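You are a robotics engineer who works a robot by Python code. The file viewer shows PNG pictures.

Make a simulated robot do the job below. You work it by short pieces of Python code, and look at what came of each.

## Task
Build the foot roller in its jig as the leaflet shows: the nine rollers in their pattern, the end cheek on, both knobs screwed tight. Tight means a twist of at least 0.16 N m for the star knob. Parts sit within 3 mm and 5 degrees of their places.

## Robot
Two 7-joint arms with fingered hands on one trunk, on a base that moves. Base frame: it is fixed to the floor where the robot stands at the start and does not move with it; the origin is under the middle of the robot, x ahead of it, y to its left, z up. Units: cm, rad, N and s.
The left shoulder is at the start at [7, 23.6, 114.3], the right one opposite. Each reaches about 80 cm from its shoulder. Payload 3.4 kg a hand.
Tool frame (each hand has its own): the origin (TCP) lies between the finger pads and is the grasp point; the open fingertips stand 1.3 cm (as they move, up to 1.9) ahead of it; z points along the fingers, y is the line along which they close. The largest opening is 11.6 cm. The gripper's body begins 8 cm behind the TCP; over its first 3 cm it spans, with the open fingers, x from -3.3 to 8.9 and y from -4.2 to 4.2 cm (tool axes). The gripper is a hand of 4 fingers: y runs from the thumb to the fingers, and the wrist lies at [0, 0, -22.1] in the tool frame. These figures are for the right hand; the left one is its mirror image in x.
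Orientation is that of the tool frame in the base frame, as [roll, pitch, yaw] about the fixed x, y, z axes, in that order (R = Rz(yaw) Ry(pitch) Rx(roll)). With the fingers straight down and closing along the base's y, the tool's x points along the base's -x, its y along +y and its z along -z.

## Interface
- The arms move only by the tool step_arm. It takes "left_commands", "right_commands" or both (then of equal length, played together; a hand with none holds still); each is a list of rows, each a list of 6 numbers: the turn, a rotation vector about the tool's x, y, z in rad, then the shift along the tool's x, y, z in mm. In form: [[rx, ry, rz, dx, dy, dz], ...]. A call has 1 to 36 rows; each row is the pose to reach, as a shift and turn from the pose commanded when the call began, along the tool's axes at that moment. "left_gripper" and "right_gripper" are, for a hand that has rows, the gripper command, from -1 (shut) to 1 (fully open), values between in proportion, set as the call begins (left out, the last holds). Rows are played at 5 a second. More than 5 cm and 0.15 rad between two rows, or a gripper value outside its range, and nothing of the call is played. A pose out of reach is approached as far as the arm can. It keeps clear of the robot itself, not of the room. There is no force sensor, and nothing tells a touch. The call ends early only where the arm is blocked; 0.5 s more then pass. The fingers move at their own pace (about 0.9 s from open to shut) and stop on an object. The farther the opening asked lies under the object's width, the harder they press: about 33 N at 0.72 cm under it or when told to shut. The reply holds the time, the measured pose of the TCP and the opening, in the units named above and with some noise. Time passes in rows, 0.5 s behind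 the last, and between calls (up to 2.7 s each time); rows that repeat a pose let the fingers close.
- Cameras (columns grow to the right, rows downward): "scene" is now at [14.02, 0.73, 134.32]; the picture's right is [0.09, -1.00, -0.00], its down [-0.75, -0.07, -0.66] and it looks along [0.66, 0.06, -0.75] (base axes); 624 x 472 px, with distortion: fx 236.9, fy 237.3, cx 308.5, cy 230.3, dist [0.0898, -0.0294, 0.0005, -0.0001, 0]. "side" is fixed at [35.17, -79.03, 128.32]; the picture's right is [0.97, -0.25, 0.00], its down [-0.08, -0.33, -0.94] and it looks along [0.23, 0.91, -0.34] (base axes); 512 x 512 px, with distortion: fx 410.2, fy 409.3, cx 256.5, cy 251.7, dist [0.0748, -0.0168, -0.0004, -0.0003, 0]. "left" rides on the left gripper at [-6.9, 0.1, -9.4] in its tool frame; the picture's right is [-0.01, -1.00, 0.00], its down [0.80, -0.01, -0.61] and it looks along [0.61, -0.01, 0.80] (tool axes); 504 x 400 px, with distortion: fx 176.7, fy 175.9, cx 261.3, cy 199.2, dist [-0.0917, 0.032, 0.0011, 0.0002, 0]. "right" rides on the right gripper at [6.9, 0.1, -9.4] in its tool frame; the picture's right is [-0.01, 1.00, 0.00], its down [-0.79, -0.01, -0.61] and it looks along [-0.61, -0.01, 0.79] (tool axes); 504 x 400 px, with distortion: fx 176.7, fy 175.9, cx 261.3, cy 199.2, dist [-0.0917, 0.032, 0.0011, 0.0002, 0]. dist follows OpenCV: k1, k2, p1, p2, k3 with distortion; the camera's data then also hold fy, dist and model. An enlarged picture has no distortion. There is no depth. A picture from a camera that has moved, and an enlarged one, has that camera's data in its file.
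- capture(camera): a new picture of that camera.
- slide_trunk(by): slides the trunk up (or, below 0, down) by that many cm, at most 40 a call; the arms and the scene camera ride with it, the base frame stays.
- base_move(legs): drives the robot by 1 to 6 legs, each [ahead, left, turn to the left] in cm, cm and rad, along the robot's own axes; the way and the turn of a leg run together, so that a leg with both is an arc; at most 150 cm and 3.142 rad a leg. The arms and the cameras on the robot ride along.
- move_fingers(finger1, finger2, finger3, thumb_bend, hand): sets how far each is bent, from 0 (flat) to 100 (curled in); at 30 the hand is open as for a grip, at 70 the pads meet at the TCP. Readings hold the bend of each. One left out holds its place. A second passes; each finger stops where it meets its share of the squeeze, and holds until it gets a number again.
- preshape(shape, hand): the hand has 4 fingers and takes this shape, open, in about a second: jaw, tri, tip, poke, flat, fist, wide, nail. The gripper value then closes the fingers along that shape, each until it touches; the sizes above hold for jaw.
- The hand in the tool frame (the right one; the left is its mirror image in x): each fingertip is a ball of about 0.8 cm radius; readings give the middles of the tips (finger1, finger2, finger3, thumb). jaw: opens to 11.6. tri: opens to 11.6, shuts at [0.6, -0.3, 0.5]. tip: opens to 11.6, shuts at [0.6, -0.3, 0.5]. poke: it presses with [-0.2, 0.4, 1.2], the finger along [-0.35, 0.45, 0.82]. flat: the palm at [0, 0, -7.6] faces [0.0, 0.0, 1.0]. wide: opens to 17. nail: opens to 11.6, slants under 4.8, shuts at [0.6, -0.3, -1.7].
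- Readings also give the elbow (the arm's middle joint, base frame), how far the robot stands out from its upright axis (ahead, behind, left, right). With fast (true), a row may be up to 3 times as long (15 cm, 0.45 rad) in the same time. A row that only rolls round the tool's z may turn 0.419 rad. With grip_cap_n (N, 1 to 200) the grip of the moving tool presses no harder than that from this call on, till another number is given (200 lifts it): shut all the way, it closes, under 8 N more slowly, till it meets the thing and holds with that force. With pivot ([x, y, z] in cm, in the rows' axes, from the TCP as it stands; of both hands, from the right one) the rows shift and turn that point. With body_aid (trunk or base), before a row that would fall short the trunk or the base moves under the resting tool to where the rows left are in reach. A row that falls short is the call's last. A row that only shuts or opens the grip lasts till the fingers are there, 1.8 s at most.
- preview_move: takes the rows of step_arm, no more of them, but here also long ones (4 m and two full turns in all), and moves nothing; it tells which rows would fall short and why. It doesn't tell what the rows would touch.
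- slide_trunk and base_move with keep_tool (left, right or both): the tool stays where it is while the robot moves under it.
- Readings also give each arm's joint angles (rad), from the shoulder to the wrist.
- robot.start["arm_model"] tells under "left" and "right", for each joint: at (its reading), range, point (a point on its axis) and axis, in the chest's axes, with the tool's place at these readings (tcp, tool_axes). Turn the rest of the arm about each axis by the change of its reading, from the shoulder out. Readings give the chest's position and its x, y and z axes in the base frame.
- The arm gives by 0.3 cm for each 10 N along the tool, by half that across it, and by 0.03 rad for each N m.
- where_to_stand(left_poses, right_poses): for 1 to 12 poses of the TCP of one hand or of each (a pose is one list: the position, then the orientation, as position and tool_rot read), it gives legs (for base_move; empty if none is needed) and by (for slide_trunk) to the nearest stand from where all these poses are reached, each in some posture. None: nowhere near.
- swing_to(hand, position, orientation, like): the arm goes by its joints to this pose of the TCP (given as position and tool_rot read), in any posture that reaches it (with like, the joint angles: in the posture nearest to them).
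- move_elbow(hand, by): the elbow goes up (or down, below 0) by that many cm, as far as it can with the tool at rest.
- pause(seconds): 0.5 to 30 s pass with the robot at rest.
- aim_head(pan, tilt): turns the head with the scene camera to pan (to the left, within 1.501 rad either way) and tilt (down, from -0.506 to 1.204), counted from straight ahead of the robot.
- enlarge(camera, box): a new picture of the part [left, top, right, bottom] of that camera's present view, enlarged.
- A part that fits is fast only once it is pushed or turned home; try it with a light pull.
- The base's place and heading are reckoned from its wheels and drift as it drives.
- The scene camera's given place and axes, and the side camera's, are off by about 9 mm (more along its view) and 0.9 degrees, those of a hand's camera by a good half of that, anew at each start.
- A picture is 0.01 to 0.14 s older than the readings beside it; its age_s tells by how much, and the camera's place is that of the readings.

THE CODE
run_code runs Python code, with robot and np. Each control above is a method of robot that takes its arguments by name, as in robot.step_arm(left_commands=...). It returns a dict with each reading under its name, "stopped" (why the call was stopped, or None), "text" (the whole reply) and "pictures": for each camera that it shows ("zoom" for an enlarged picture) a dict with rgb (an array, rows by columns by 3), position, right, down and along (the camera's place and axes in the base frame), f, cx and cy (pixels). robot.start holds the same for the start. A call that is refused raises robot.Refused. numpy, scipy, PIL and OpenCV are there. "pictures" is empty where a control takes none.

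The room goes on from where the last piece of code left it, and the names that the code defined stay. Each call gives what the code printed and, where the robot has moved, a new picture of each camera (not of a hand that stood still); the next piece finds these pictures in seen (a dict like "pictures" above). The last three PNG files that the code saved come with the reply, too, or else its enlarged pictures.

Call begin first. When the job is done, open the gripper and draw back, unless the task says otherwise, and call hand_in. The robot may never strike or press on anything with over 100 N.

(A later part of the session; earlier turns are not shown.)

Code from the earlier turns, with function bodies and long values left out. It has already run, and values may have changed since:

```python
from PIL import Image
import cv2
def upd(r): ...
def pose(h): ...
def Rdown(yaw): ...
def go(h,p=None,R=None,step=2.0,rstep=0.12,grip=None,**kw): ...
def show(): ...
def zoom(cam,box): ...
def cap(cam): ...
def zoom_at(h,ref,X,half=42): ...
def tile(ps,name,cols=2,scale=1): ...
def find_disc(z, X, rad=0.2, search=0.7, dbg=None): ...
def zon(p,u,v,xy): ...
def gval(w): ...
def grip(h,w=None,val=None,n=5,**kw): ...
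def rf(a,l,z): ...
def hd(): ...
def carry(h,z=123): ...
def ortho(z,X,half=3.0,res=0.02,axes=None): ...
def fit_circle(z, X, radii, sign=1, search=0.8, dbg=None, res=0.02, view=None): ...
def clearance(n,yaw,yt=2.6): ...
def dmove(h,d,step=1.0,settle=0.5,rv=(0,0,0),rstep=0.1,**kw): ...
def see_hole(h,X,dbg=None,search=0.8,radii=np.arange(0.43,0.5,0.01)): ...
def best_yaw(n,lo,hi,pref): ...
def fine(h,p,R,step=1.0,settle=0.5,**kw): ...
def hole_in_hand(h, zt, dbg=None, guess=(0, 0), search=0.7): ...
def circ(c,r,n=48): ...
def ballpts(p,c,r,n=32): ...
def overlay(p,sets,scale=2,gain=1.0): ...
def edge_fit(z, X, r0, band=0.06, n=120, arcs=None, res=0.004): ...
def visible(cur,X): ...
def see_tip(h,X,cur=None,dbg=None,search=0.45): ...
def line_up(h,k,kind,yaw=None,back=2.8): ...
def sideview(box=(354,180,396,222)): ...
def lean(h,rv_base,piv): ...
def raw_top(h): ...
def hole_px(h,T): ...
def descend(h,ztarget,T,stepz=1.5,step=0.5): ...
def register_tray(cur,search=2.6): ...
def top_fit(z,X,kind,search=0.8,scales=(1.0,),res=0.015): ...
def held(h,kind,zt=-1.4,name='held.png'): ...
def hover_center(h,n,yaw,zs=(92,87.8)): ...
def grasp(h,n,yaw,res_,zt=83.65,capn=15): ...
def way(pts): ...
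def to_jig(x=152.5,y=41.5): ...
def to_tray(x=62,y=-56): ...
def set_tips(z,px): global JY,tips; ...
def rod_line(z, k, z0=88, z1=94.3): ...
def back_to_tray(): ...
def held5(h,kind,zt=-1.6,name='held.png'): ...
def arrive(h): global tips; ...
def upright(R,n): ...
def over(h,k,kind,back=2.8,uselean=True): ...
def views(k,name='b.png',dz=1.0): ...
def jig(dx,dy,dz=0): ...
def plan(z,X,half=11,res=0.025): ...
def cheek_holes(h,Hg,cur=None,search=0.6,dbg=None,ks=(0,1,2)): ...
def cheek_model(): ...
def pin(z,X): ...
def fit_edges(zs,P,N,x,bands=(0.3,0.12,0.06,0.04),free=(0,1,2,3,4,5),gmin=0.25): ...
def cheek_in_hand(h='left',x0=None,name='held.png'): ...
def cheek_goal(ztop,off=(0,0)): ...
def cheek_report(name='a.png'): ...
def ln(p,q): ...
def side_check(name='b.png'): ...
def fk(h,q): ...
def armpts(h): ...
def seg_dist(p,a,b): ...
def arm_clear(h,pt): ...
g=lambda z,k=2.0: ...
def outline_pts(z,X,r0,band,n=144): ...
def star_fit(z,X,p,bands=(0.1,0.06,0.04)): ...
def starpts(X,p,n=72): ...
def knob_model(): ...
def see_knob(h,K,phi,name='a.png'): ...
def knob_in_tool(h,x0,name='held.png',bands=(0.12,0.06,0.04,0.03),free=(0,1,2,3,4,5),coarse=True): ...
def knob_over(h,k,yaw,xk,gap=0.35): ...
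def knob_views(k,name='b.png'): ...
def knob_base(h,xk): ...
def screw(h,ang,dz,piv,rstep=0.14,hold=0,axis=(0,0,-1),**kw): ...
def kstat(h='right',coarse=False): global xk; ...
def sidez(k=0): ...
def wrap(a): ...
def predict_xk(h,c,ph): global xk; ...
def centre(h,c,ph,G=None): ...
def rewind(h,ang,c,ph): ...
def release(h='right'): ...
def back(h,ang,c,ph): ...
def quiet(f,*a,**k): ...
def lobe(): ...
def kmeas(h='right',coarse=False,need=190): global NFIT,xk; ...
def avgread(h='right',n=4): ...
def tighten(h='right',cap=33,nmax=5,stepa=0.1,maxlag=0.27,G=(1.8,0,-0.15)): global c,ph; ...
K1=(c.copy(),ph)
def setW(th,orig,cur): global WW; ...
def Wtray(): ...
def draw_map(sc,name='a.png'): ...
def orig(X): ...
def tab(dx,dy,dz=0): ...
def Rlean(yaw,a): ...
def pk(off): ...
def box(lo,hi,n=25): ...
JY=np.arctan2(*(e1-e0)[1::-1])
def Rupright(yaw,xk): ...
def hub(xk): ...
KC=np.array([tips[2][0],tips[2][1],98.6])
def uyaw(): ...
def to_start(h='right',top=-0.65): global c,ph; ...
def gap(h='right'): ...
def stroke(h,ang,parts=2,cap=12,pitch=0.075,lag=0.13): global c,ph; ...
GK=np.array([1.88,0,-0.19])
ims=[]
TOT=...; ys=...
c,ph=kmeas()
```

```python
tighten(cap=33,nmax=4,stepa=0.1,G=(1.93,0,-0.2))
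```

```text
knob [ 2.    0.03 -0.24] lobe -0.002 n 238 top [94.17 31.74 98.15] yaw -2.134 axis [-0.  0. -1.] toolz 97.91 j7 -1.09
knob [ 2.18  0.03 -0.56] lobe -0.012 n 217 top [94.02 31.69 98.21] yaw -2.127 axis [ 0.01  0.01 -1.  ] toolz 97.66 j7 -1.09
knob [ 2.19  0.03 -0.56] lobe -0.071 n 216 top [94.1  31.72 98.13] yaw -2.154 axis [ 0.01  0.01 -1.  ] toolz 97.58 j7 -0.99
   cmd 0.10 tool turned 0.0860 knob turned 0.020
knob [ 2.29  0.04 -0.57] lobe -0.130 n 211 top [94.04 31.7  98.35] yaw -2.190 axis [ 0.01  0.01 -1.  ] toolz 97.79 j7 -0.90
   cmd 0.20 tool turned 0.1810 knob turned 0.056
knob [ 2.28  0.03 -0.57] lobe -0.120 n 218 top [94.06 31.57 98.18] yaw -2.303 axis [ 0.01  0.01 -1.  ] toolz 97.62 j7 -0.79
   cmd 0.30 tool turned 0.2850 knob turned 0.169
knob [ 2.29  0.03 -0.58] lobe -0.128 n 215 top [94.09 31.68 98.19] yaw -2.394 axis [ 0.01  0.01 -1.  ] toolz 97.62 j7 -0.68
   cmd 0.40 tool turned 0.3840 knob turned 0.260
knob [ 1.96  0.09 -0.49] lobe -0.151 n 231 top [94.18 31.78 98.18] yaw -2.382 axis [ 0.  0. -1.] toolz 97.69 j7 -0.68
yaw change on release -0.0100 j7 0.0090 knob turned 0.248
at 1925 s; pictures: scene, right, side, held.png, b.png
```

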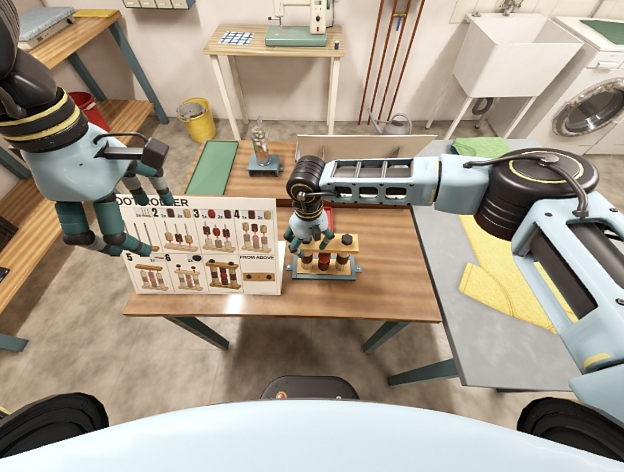

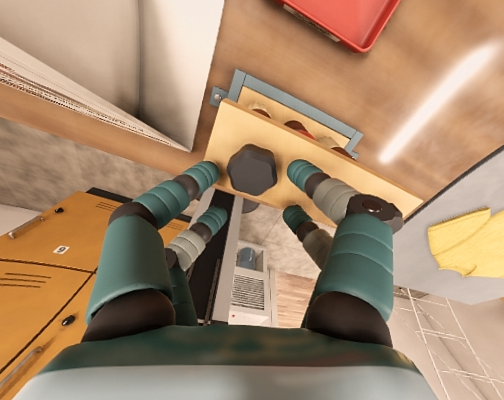

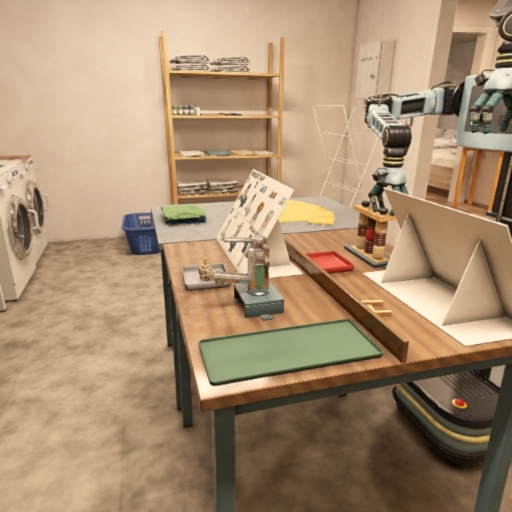

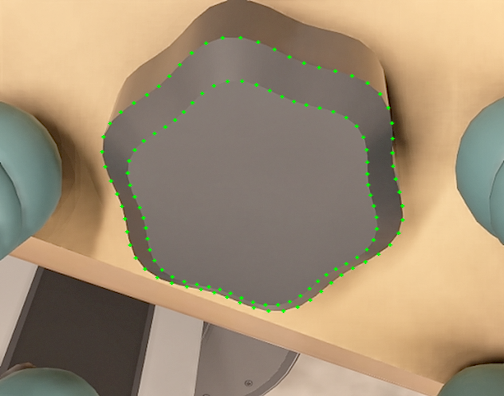

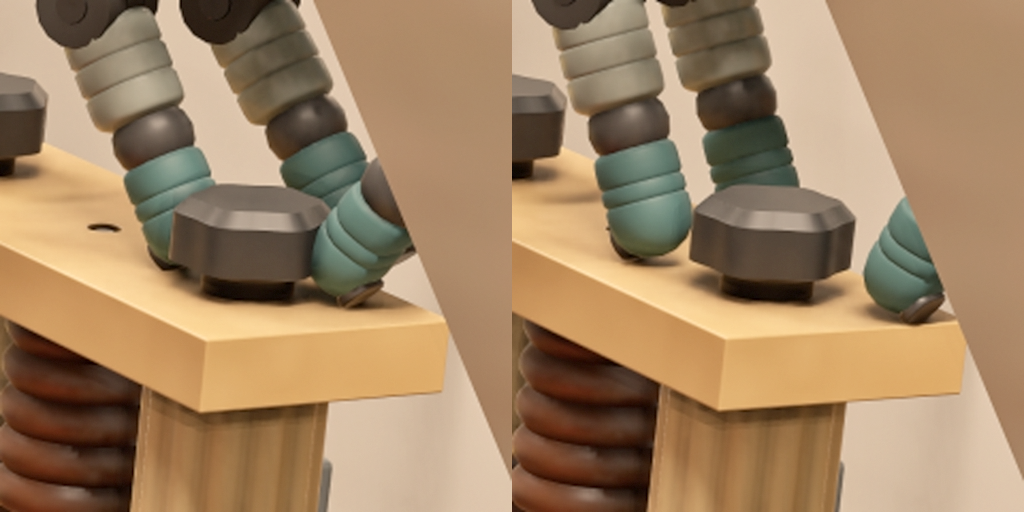

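```python
K2f=(c.copy(),ph)
dmove('right',[0,0,0.5],step=0.25,settle=0); dmove('right',[0,0,3.0],step=1.0)
KI=0; K1c=np.array([K2f[0][0]+10.8*np.cos(JY),K2f[0][1]+10.8*np.sin(JY),98.15]); KC[:]=K1c
ph1=K1[1]; yw=ph1+np.round((-1.9-ph1)/(np.pi/3))*np.pi/3; R=Rdown(yw)
r=go('right',K1c+[0,0,3.0]-R@GK,R,step=1.5); upd(robot.pause(seconds=0.5)); predict_xk('right',K1c,yw); c,ph=kmeas(); KC[:]=c
centre('right',c,ph,np.array([1.8,0,0.8])); predict_xk('right',c,ph); c,ph=kmeas(); KC[:]=c
tighten(cap=33,nmax=3,stepa=0.08,G=(1.8,0,-0.1))
```

```text
knob [1.99 0.08 2.81] lobe -0.022 n 238 top [92.27 42.47 98.24] yaw -1.980 axis [-0.    0.01 -1.  ] toolz 101.03 j7 -1.34
knob [1.85 0.08 0.66] lobe -0.004 n 236 top [92.15 42.37 98.17] yaw -1.978 axis [-0. -0. -1.] toolz 98.83 j7 -1.37
knob [ 1.79  0.01 -0.07] lobe 0.005 n 237 top [92.25 42.42 98.09] yaw -1.979 axis [-0.    0.01 -1.  ] toolz 98.02 j7 -1.37
knob [ 1.96  0.01 -0.17] lobe 0.001 n 210 top [92.15 42.36 98.14] yaw -1.976 axis [ 0. -0. -1.] toolz 97.97 j7 -1.37
knob [ 1.93  0.03 -0.16] lobe -0.068 n 212 top [92.17 42.41 98.18] yaw -1.981 axis [ 0.  0. -1.] toolz 98.03 j7 -1.29
   cmd 0.08 tool turned 0.0730 knob turned 0.002
knob [ 1.85  0.01 -0.16] lobe -0.150 n 201 top [92.26 42.39 98.27] yaw -1.981 axis [ 0.  0. -1.] toolz 98.09 j7 -1.21
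   cmd 0.16 tool turned 0.1550 knob turned 0.002
knob [ 1.8   0.   -0.15] lobe -0.222 n 201 top [92.28 42.36 98.17] yaw -1.985 axis [ 0.  0. -1.] toolz 98.01 j7 -1.13
   cmd 0.24 tool turned 0.2300 knob turned 0.006
knob [ 1.79 -0.03 -0.35] lobe -0.235 n 232 top [92.17 42.47 98.22] yaw -1.979 axis [ 0.    0.01 -1.  ] toolz 97.87 j7 -1.12
yaw change on release -0.0090 j7 0.0070 knob turned -0.000
at 1946 s; pictures: scene, right, side, held.png, b.png
```

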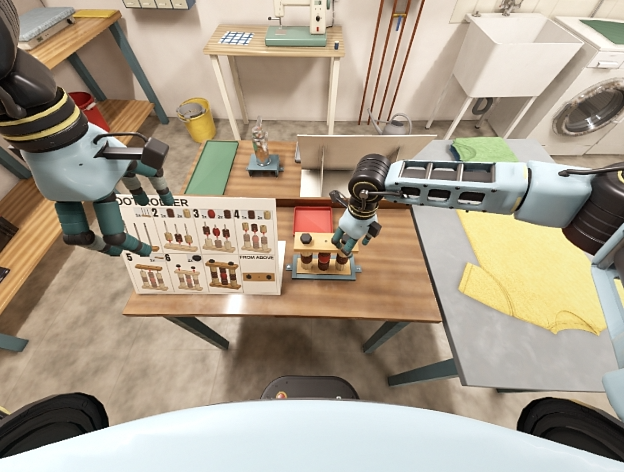

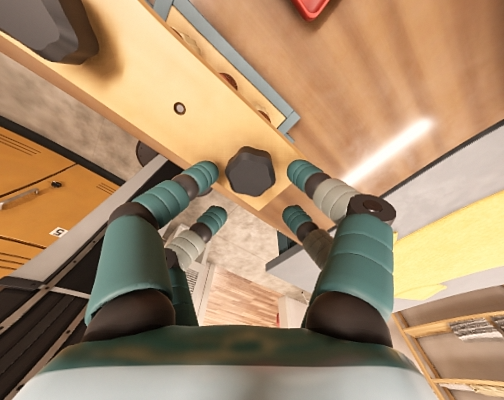

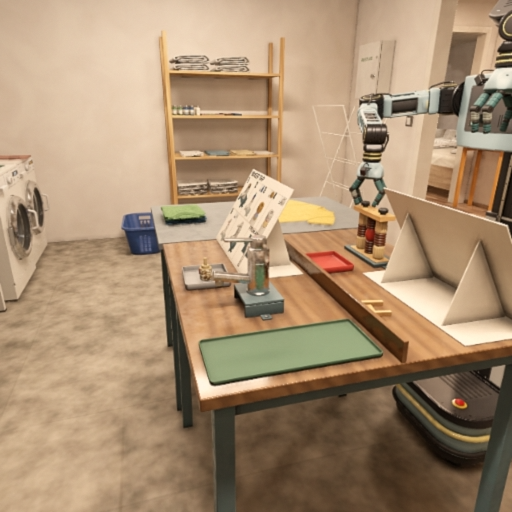

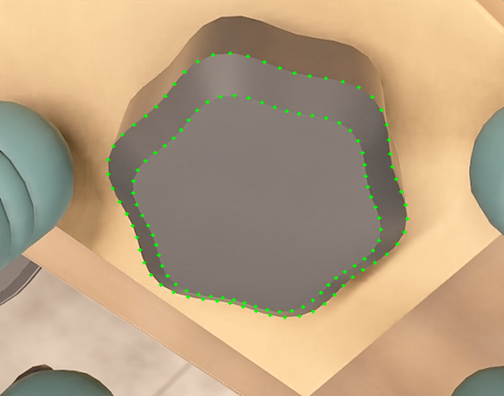

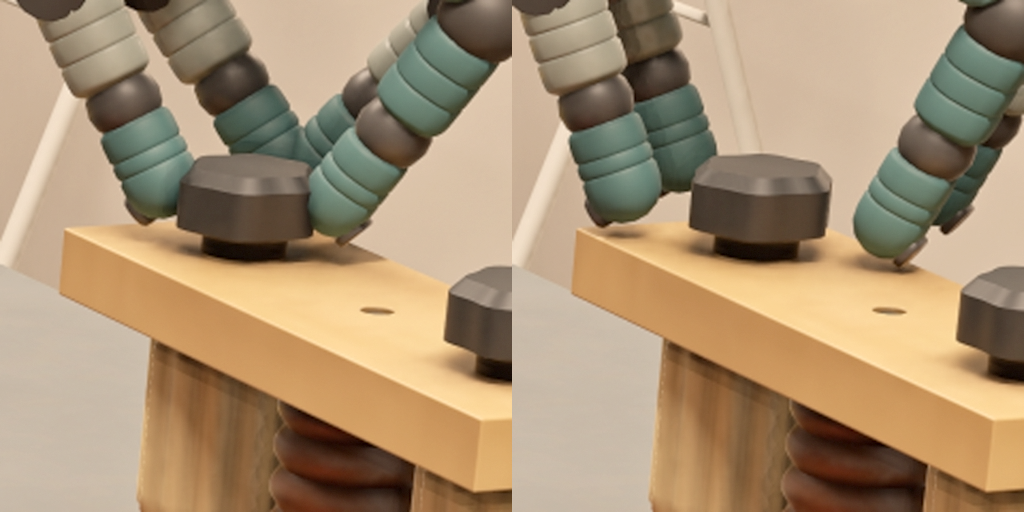

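```python
dmove('right',[0,0,0.6],step=0.3,settle=0); dmove('right',[0,0,8],step=1.5)
P,R=pose('right'); go('right',[P[0],P[1],118],step=2.5); go('right',rf(33,-26,123),Rdown(hd()-np.pi/2),step=3)
upd(robot.step_arm(left_commands=[[0,0,0,0,0,0]]*3,right_commands=[[0,0,0,0,0,0]]*3,left_gripper=1,right_gripper=1,grip_cap_n=200)); upd(robot.pause(seconds=2))
a=zoom('scene',[282,220,368,288]); b=zoom('side',[335,190,420,275]); l=zoom('scene',[160,245,285,300])
Image.fromarray(cv2.resize(g(a,1.1).astype(np.uint8),None,fx=1.6,fy=1.6)).save('a.png'); Image.fromarray(cv2.resize(g(b,1.2).astype(np.uint8),None,fx=1.8,fy=1.8)).save('b.png'); Image.fromarray(cv2.resize(g(l,1.0).astype(np.uint8),None,fx=1.8,fy=1.8)).save('c.png'); show()
```

```text
clock 1959.5
left_position [112.41, 12.6, 123.04]
left_tool_rot [3.138, 0.004, -1.366]
left_grip_width 11.54
left_joint angles [2.576, 1.187, -2.084, 2.267, -1.03, 1.684, -2.124]
left_elbow [134.9, -7.64, 140.26]
right_position [102.27, 61.31, 122.96]
right_tool_rot [3.139, 0.005, 1.771]
right_grip_width 11.58
right_joint angles [2.131, 1.306, -1.613, 2.257, -1.126, 1.854, 1.018]
right_elbow [114.72, 87.79, 135.29]
robot x, y, heading [139.84, 42.57, -2.94]
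stands out [40.7, 26.3, 55.0, 55.7]
chest position [139.58, 42.51, 130.26]
trunk travel left (down, up) [-81.0, 13.0]
at 1959 s; pictures: scene, right, left, side, a.png, b.png, c.png
```

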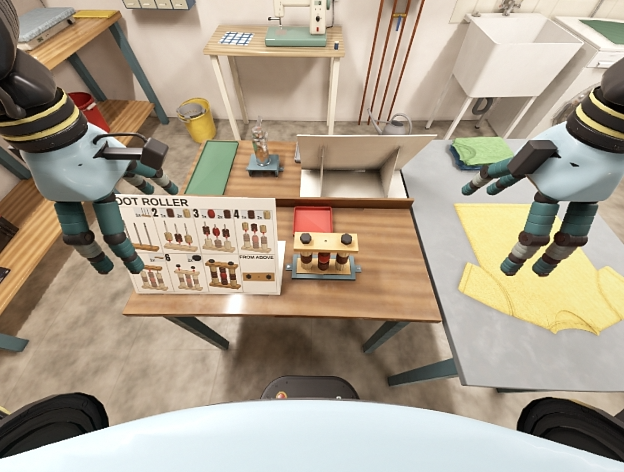

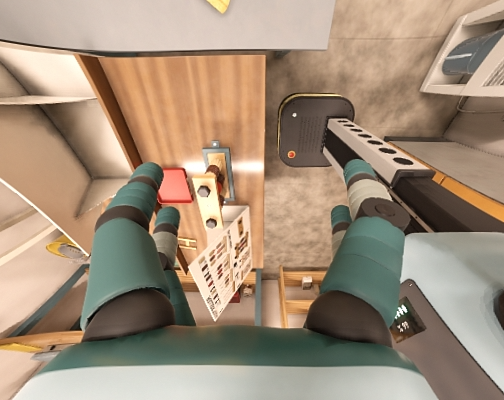

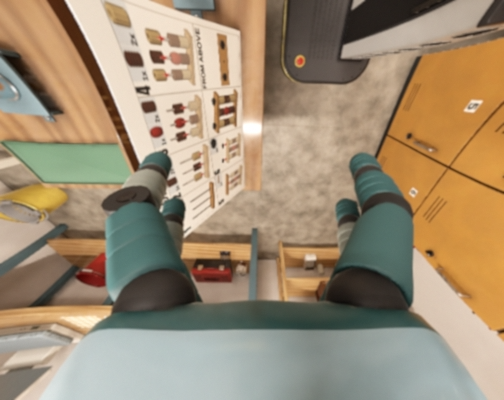

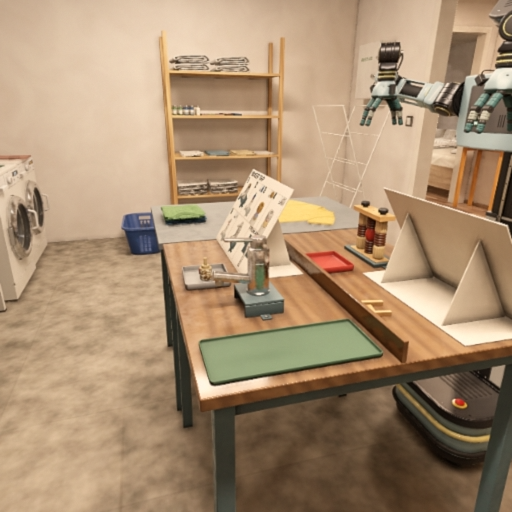

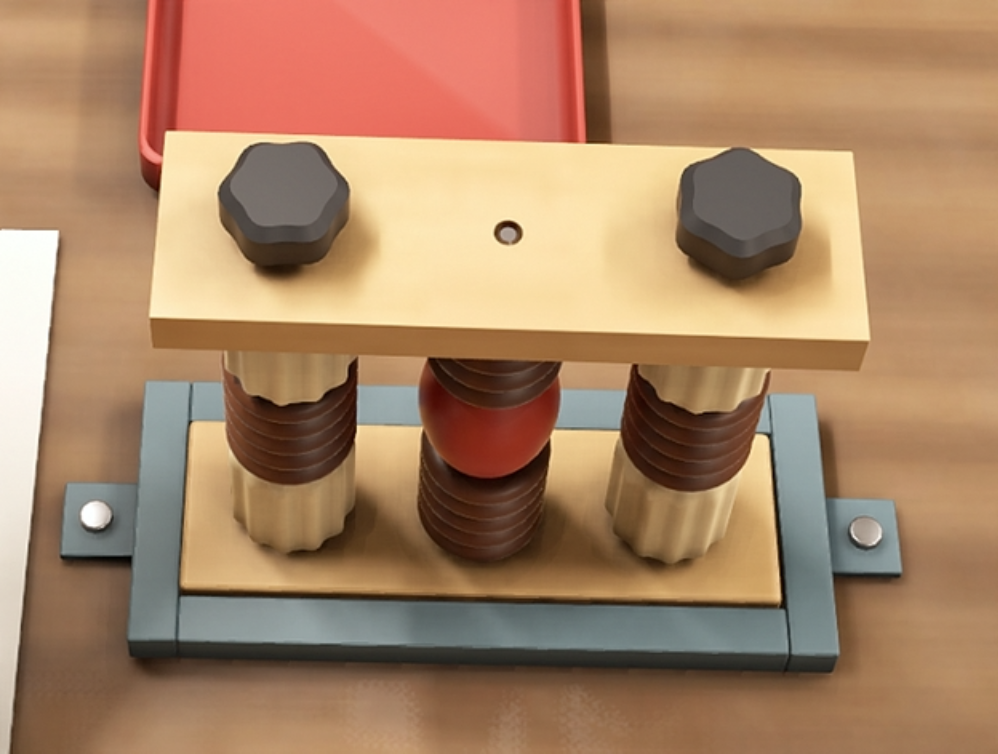

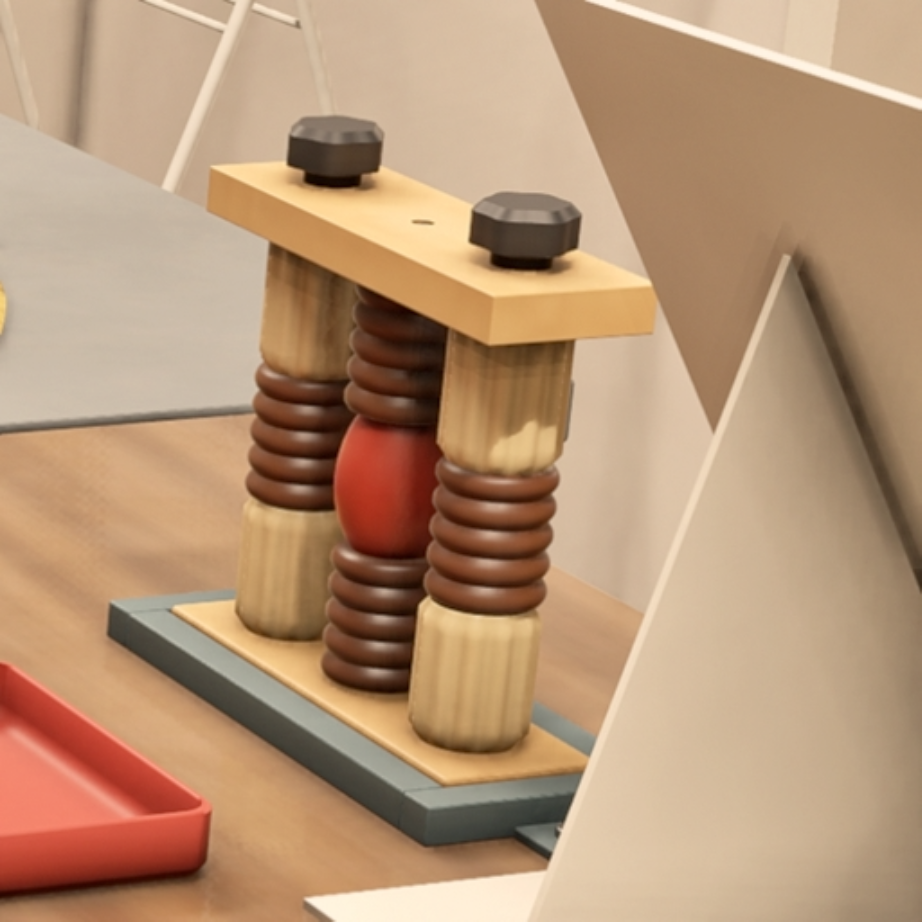

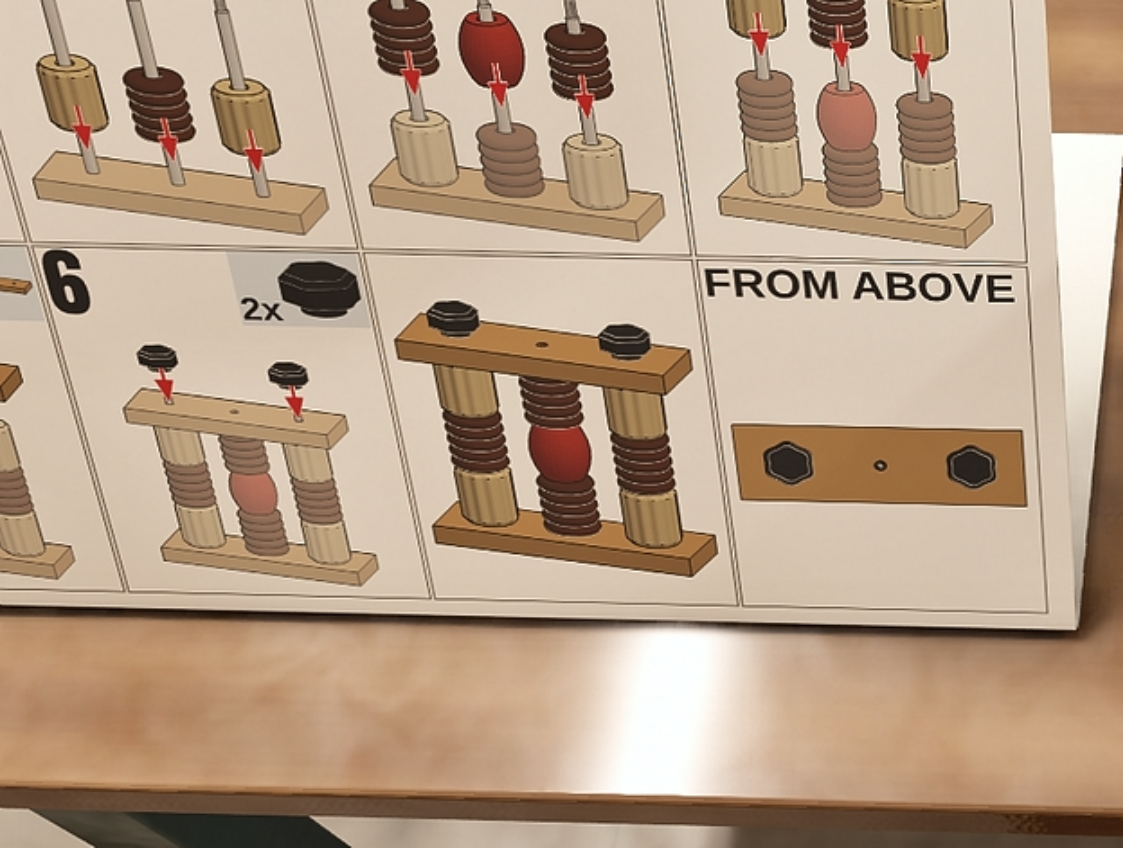

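```python
s0=np.asarray(robot.start['pictures']['side']['rgb']).astype(float); s1=np.asarray(cap('side')['rgb']).astype(float)
s1n=s1*s0[150:400,150:500].mean()/s1[150:400,150:500].mean()
d=np.clip(np.abs(cv2.GaussianBlur(s0-s1n,(3,3),0))*4,0,255)
cr=lambda a: cv2.resize(a[150:420,140:512].astype(np.uint8),None,fx=1.7,fy=1.7)
tile([cr(s0),cr(s1),cr(d)],'a.png',cols=2)
```

```text
at 1959 s; pictures: a.png
```

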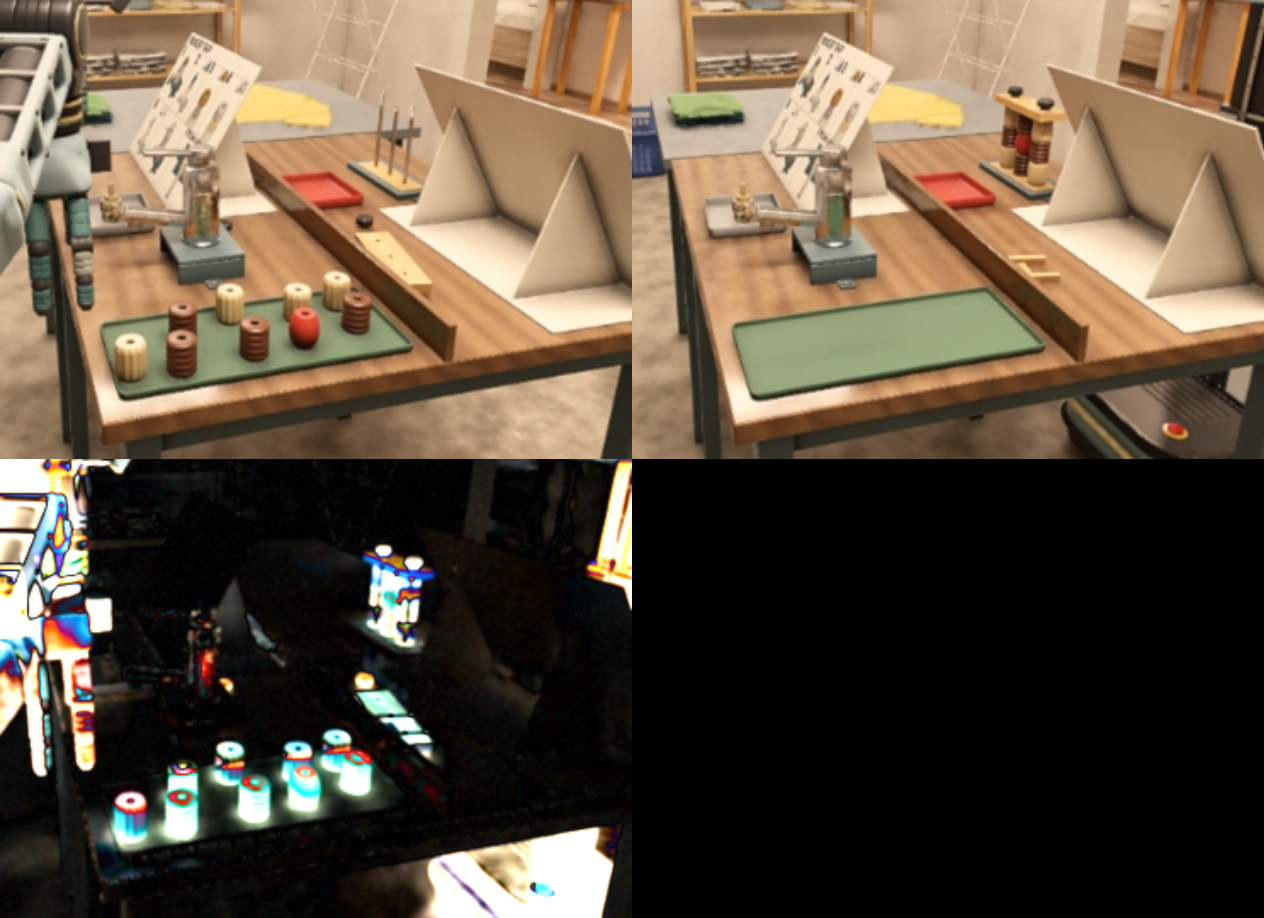

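Request:
hand_in()

```text
Handed in.
```

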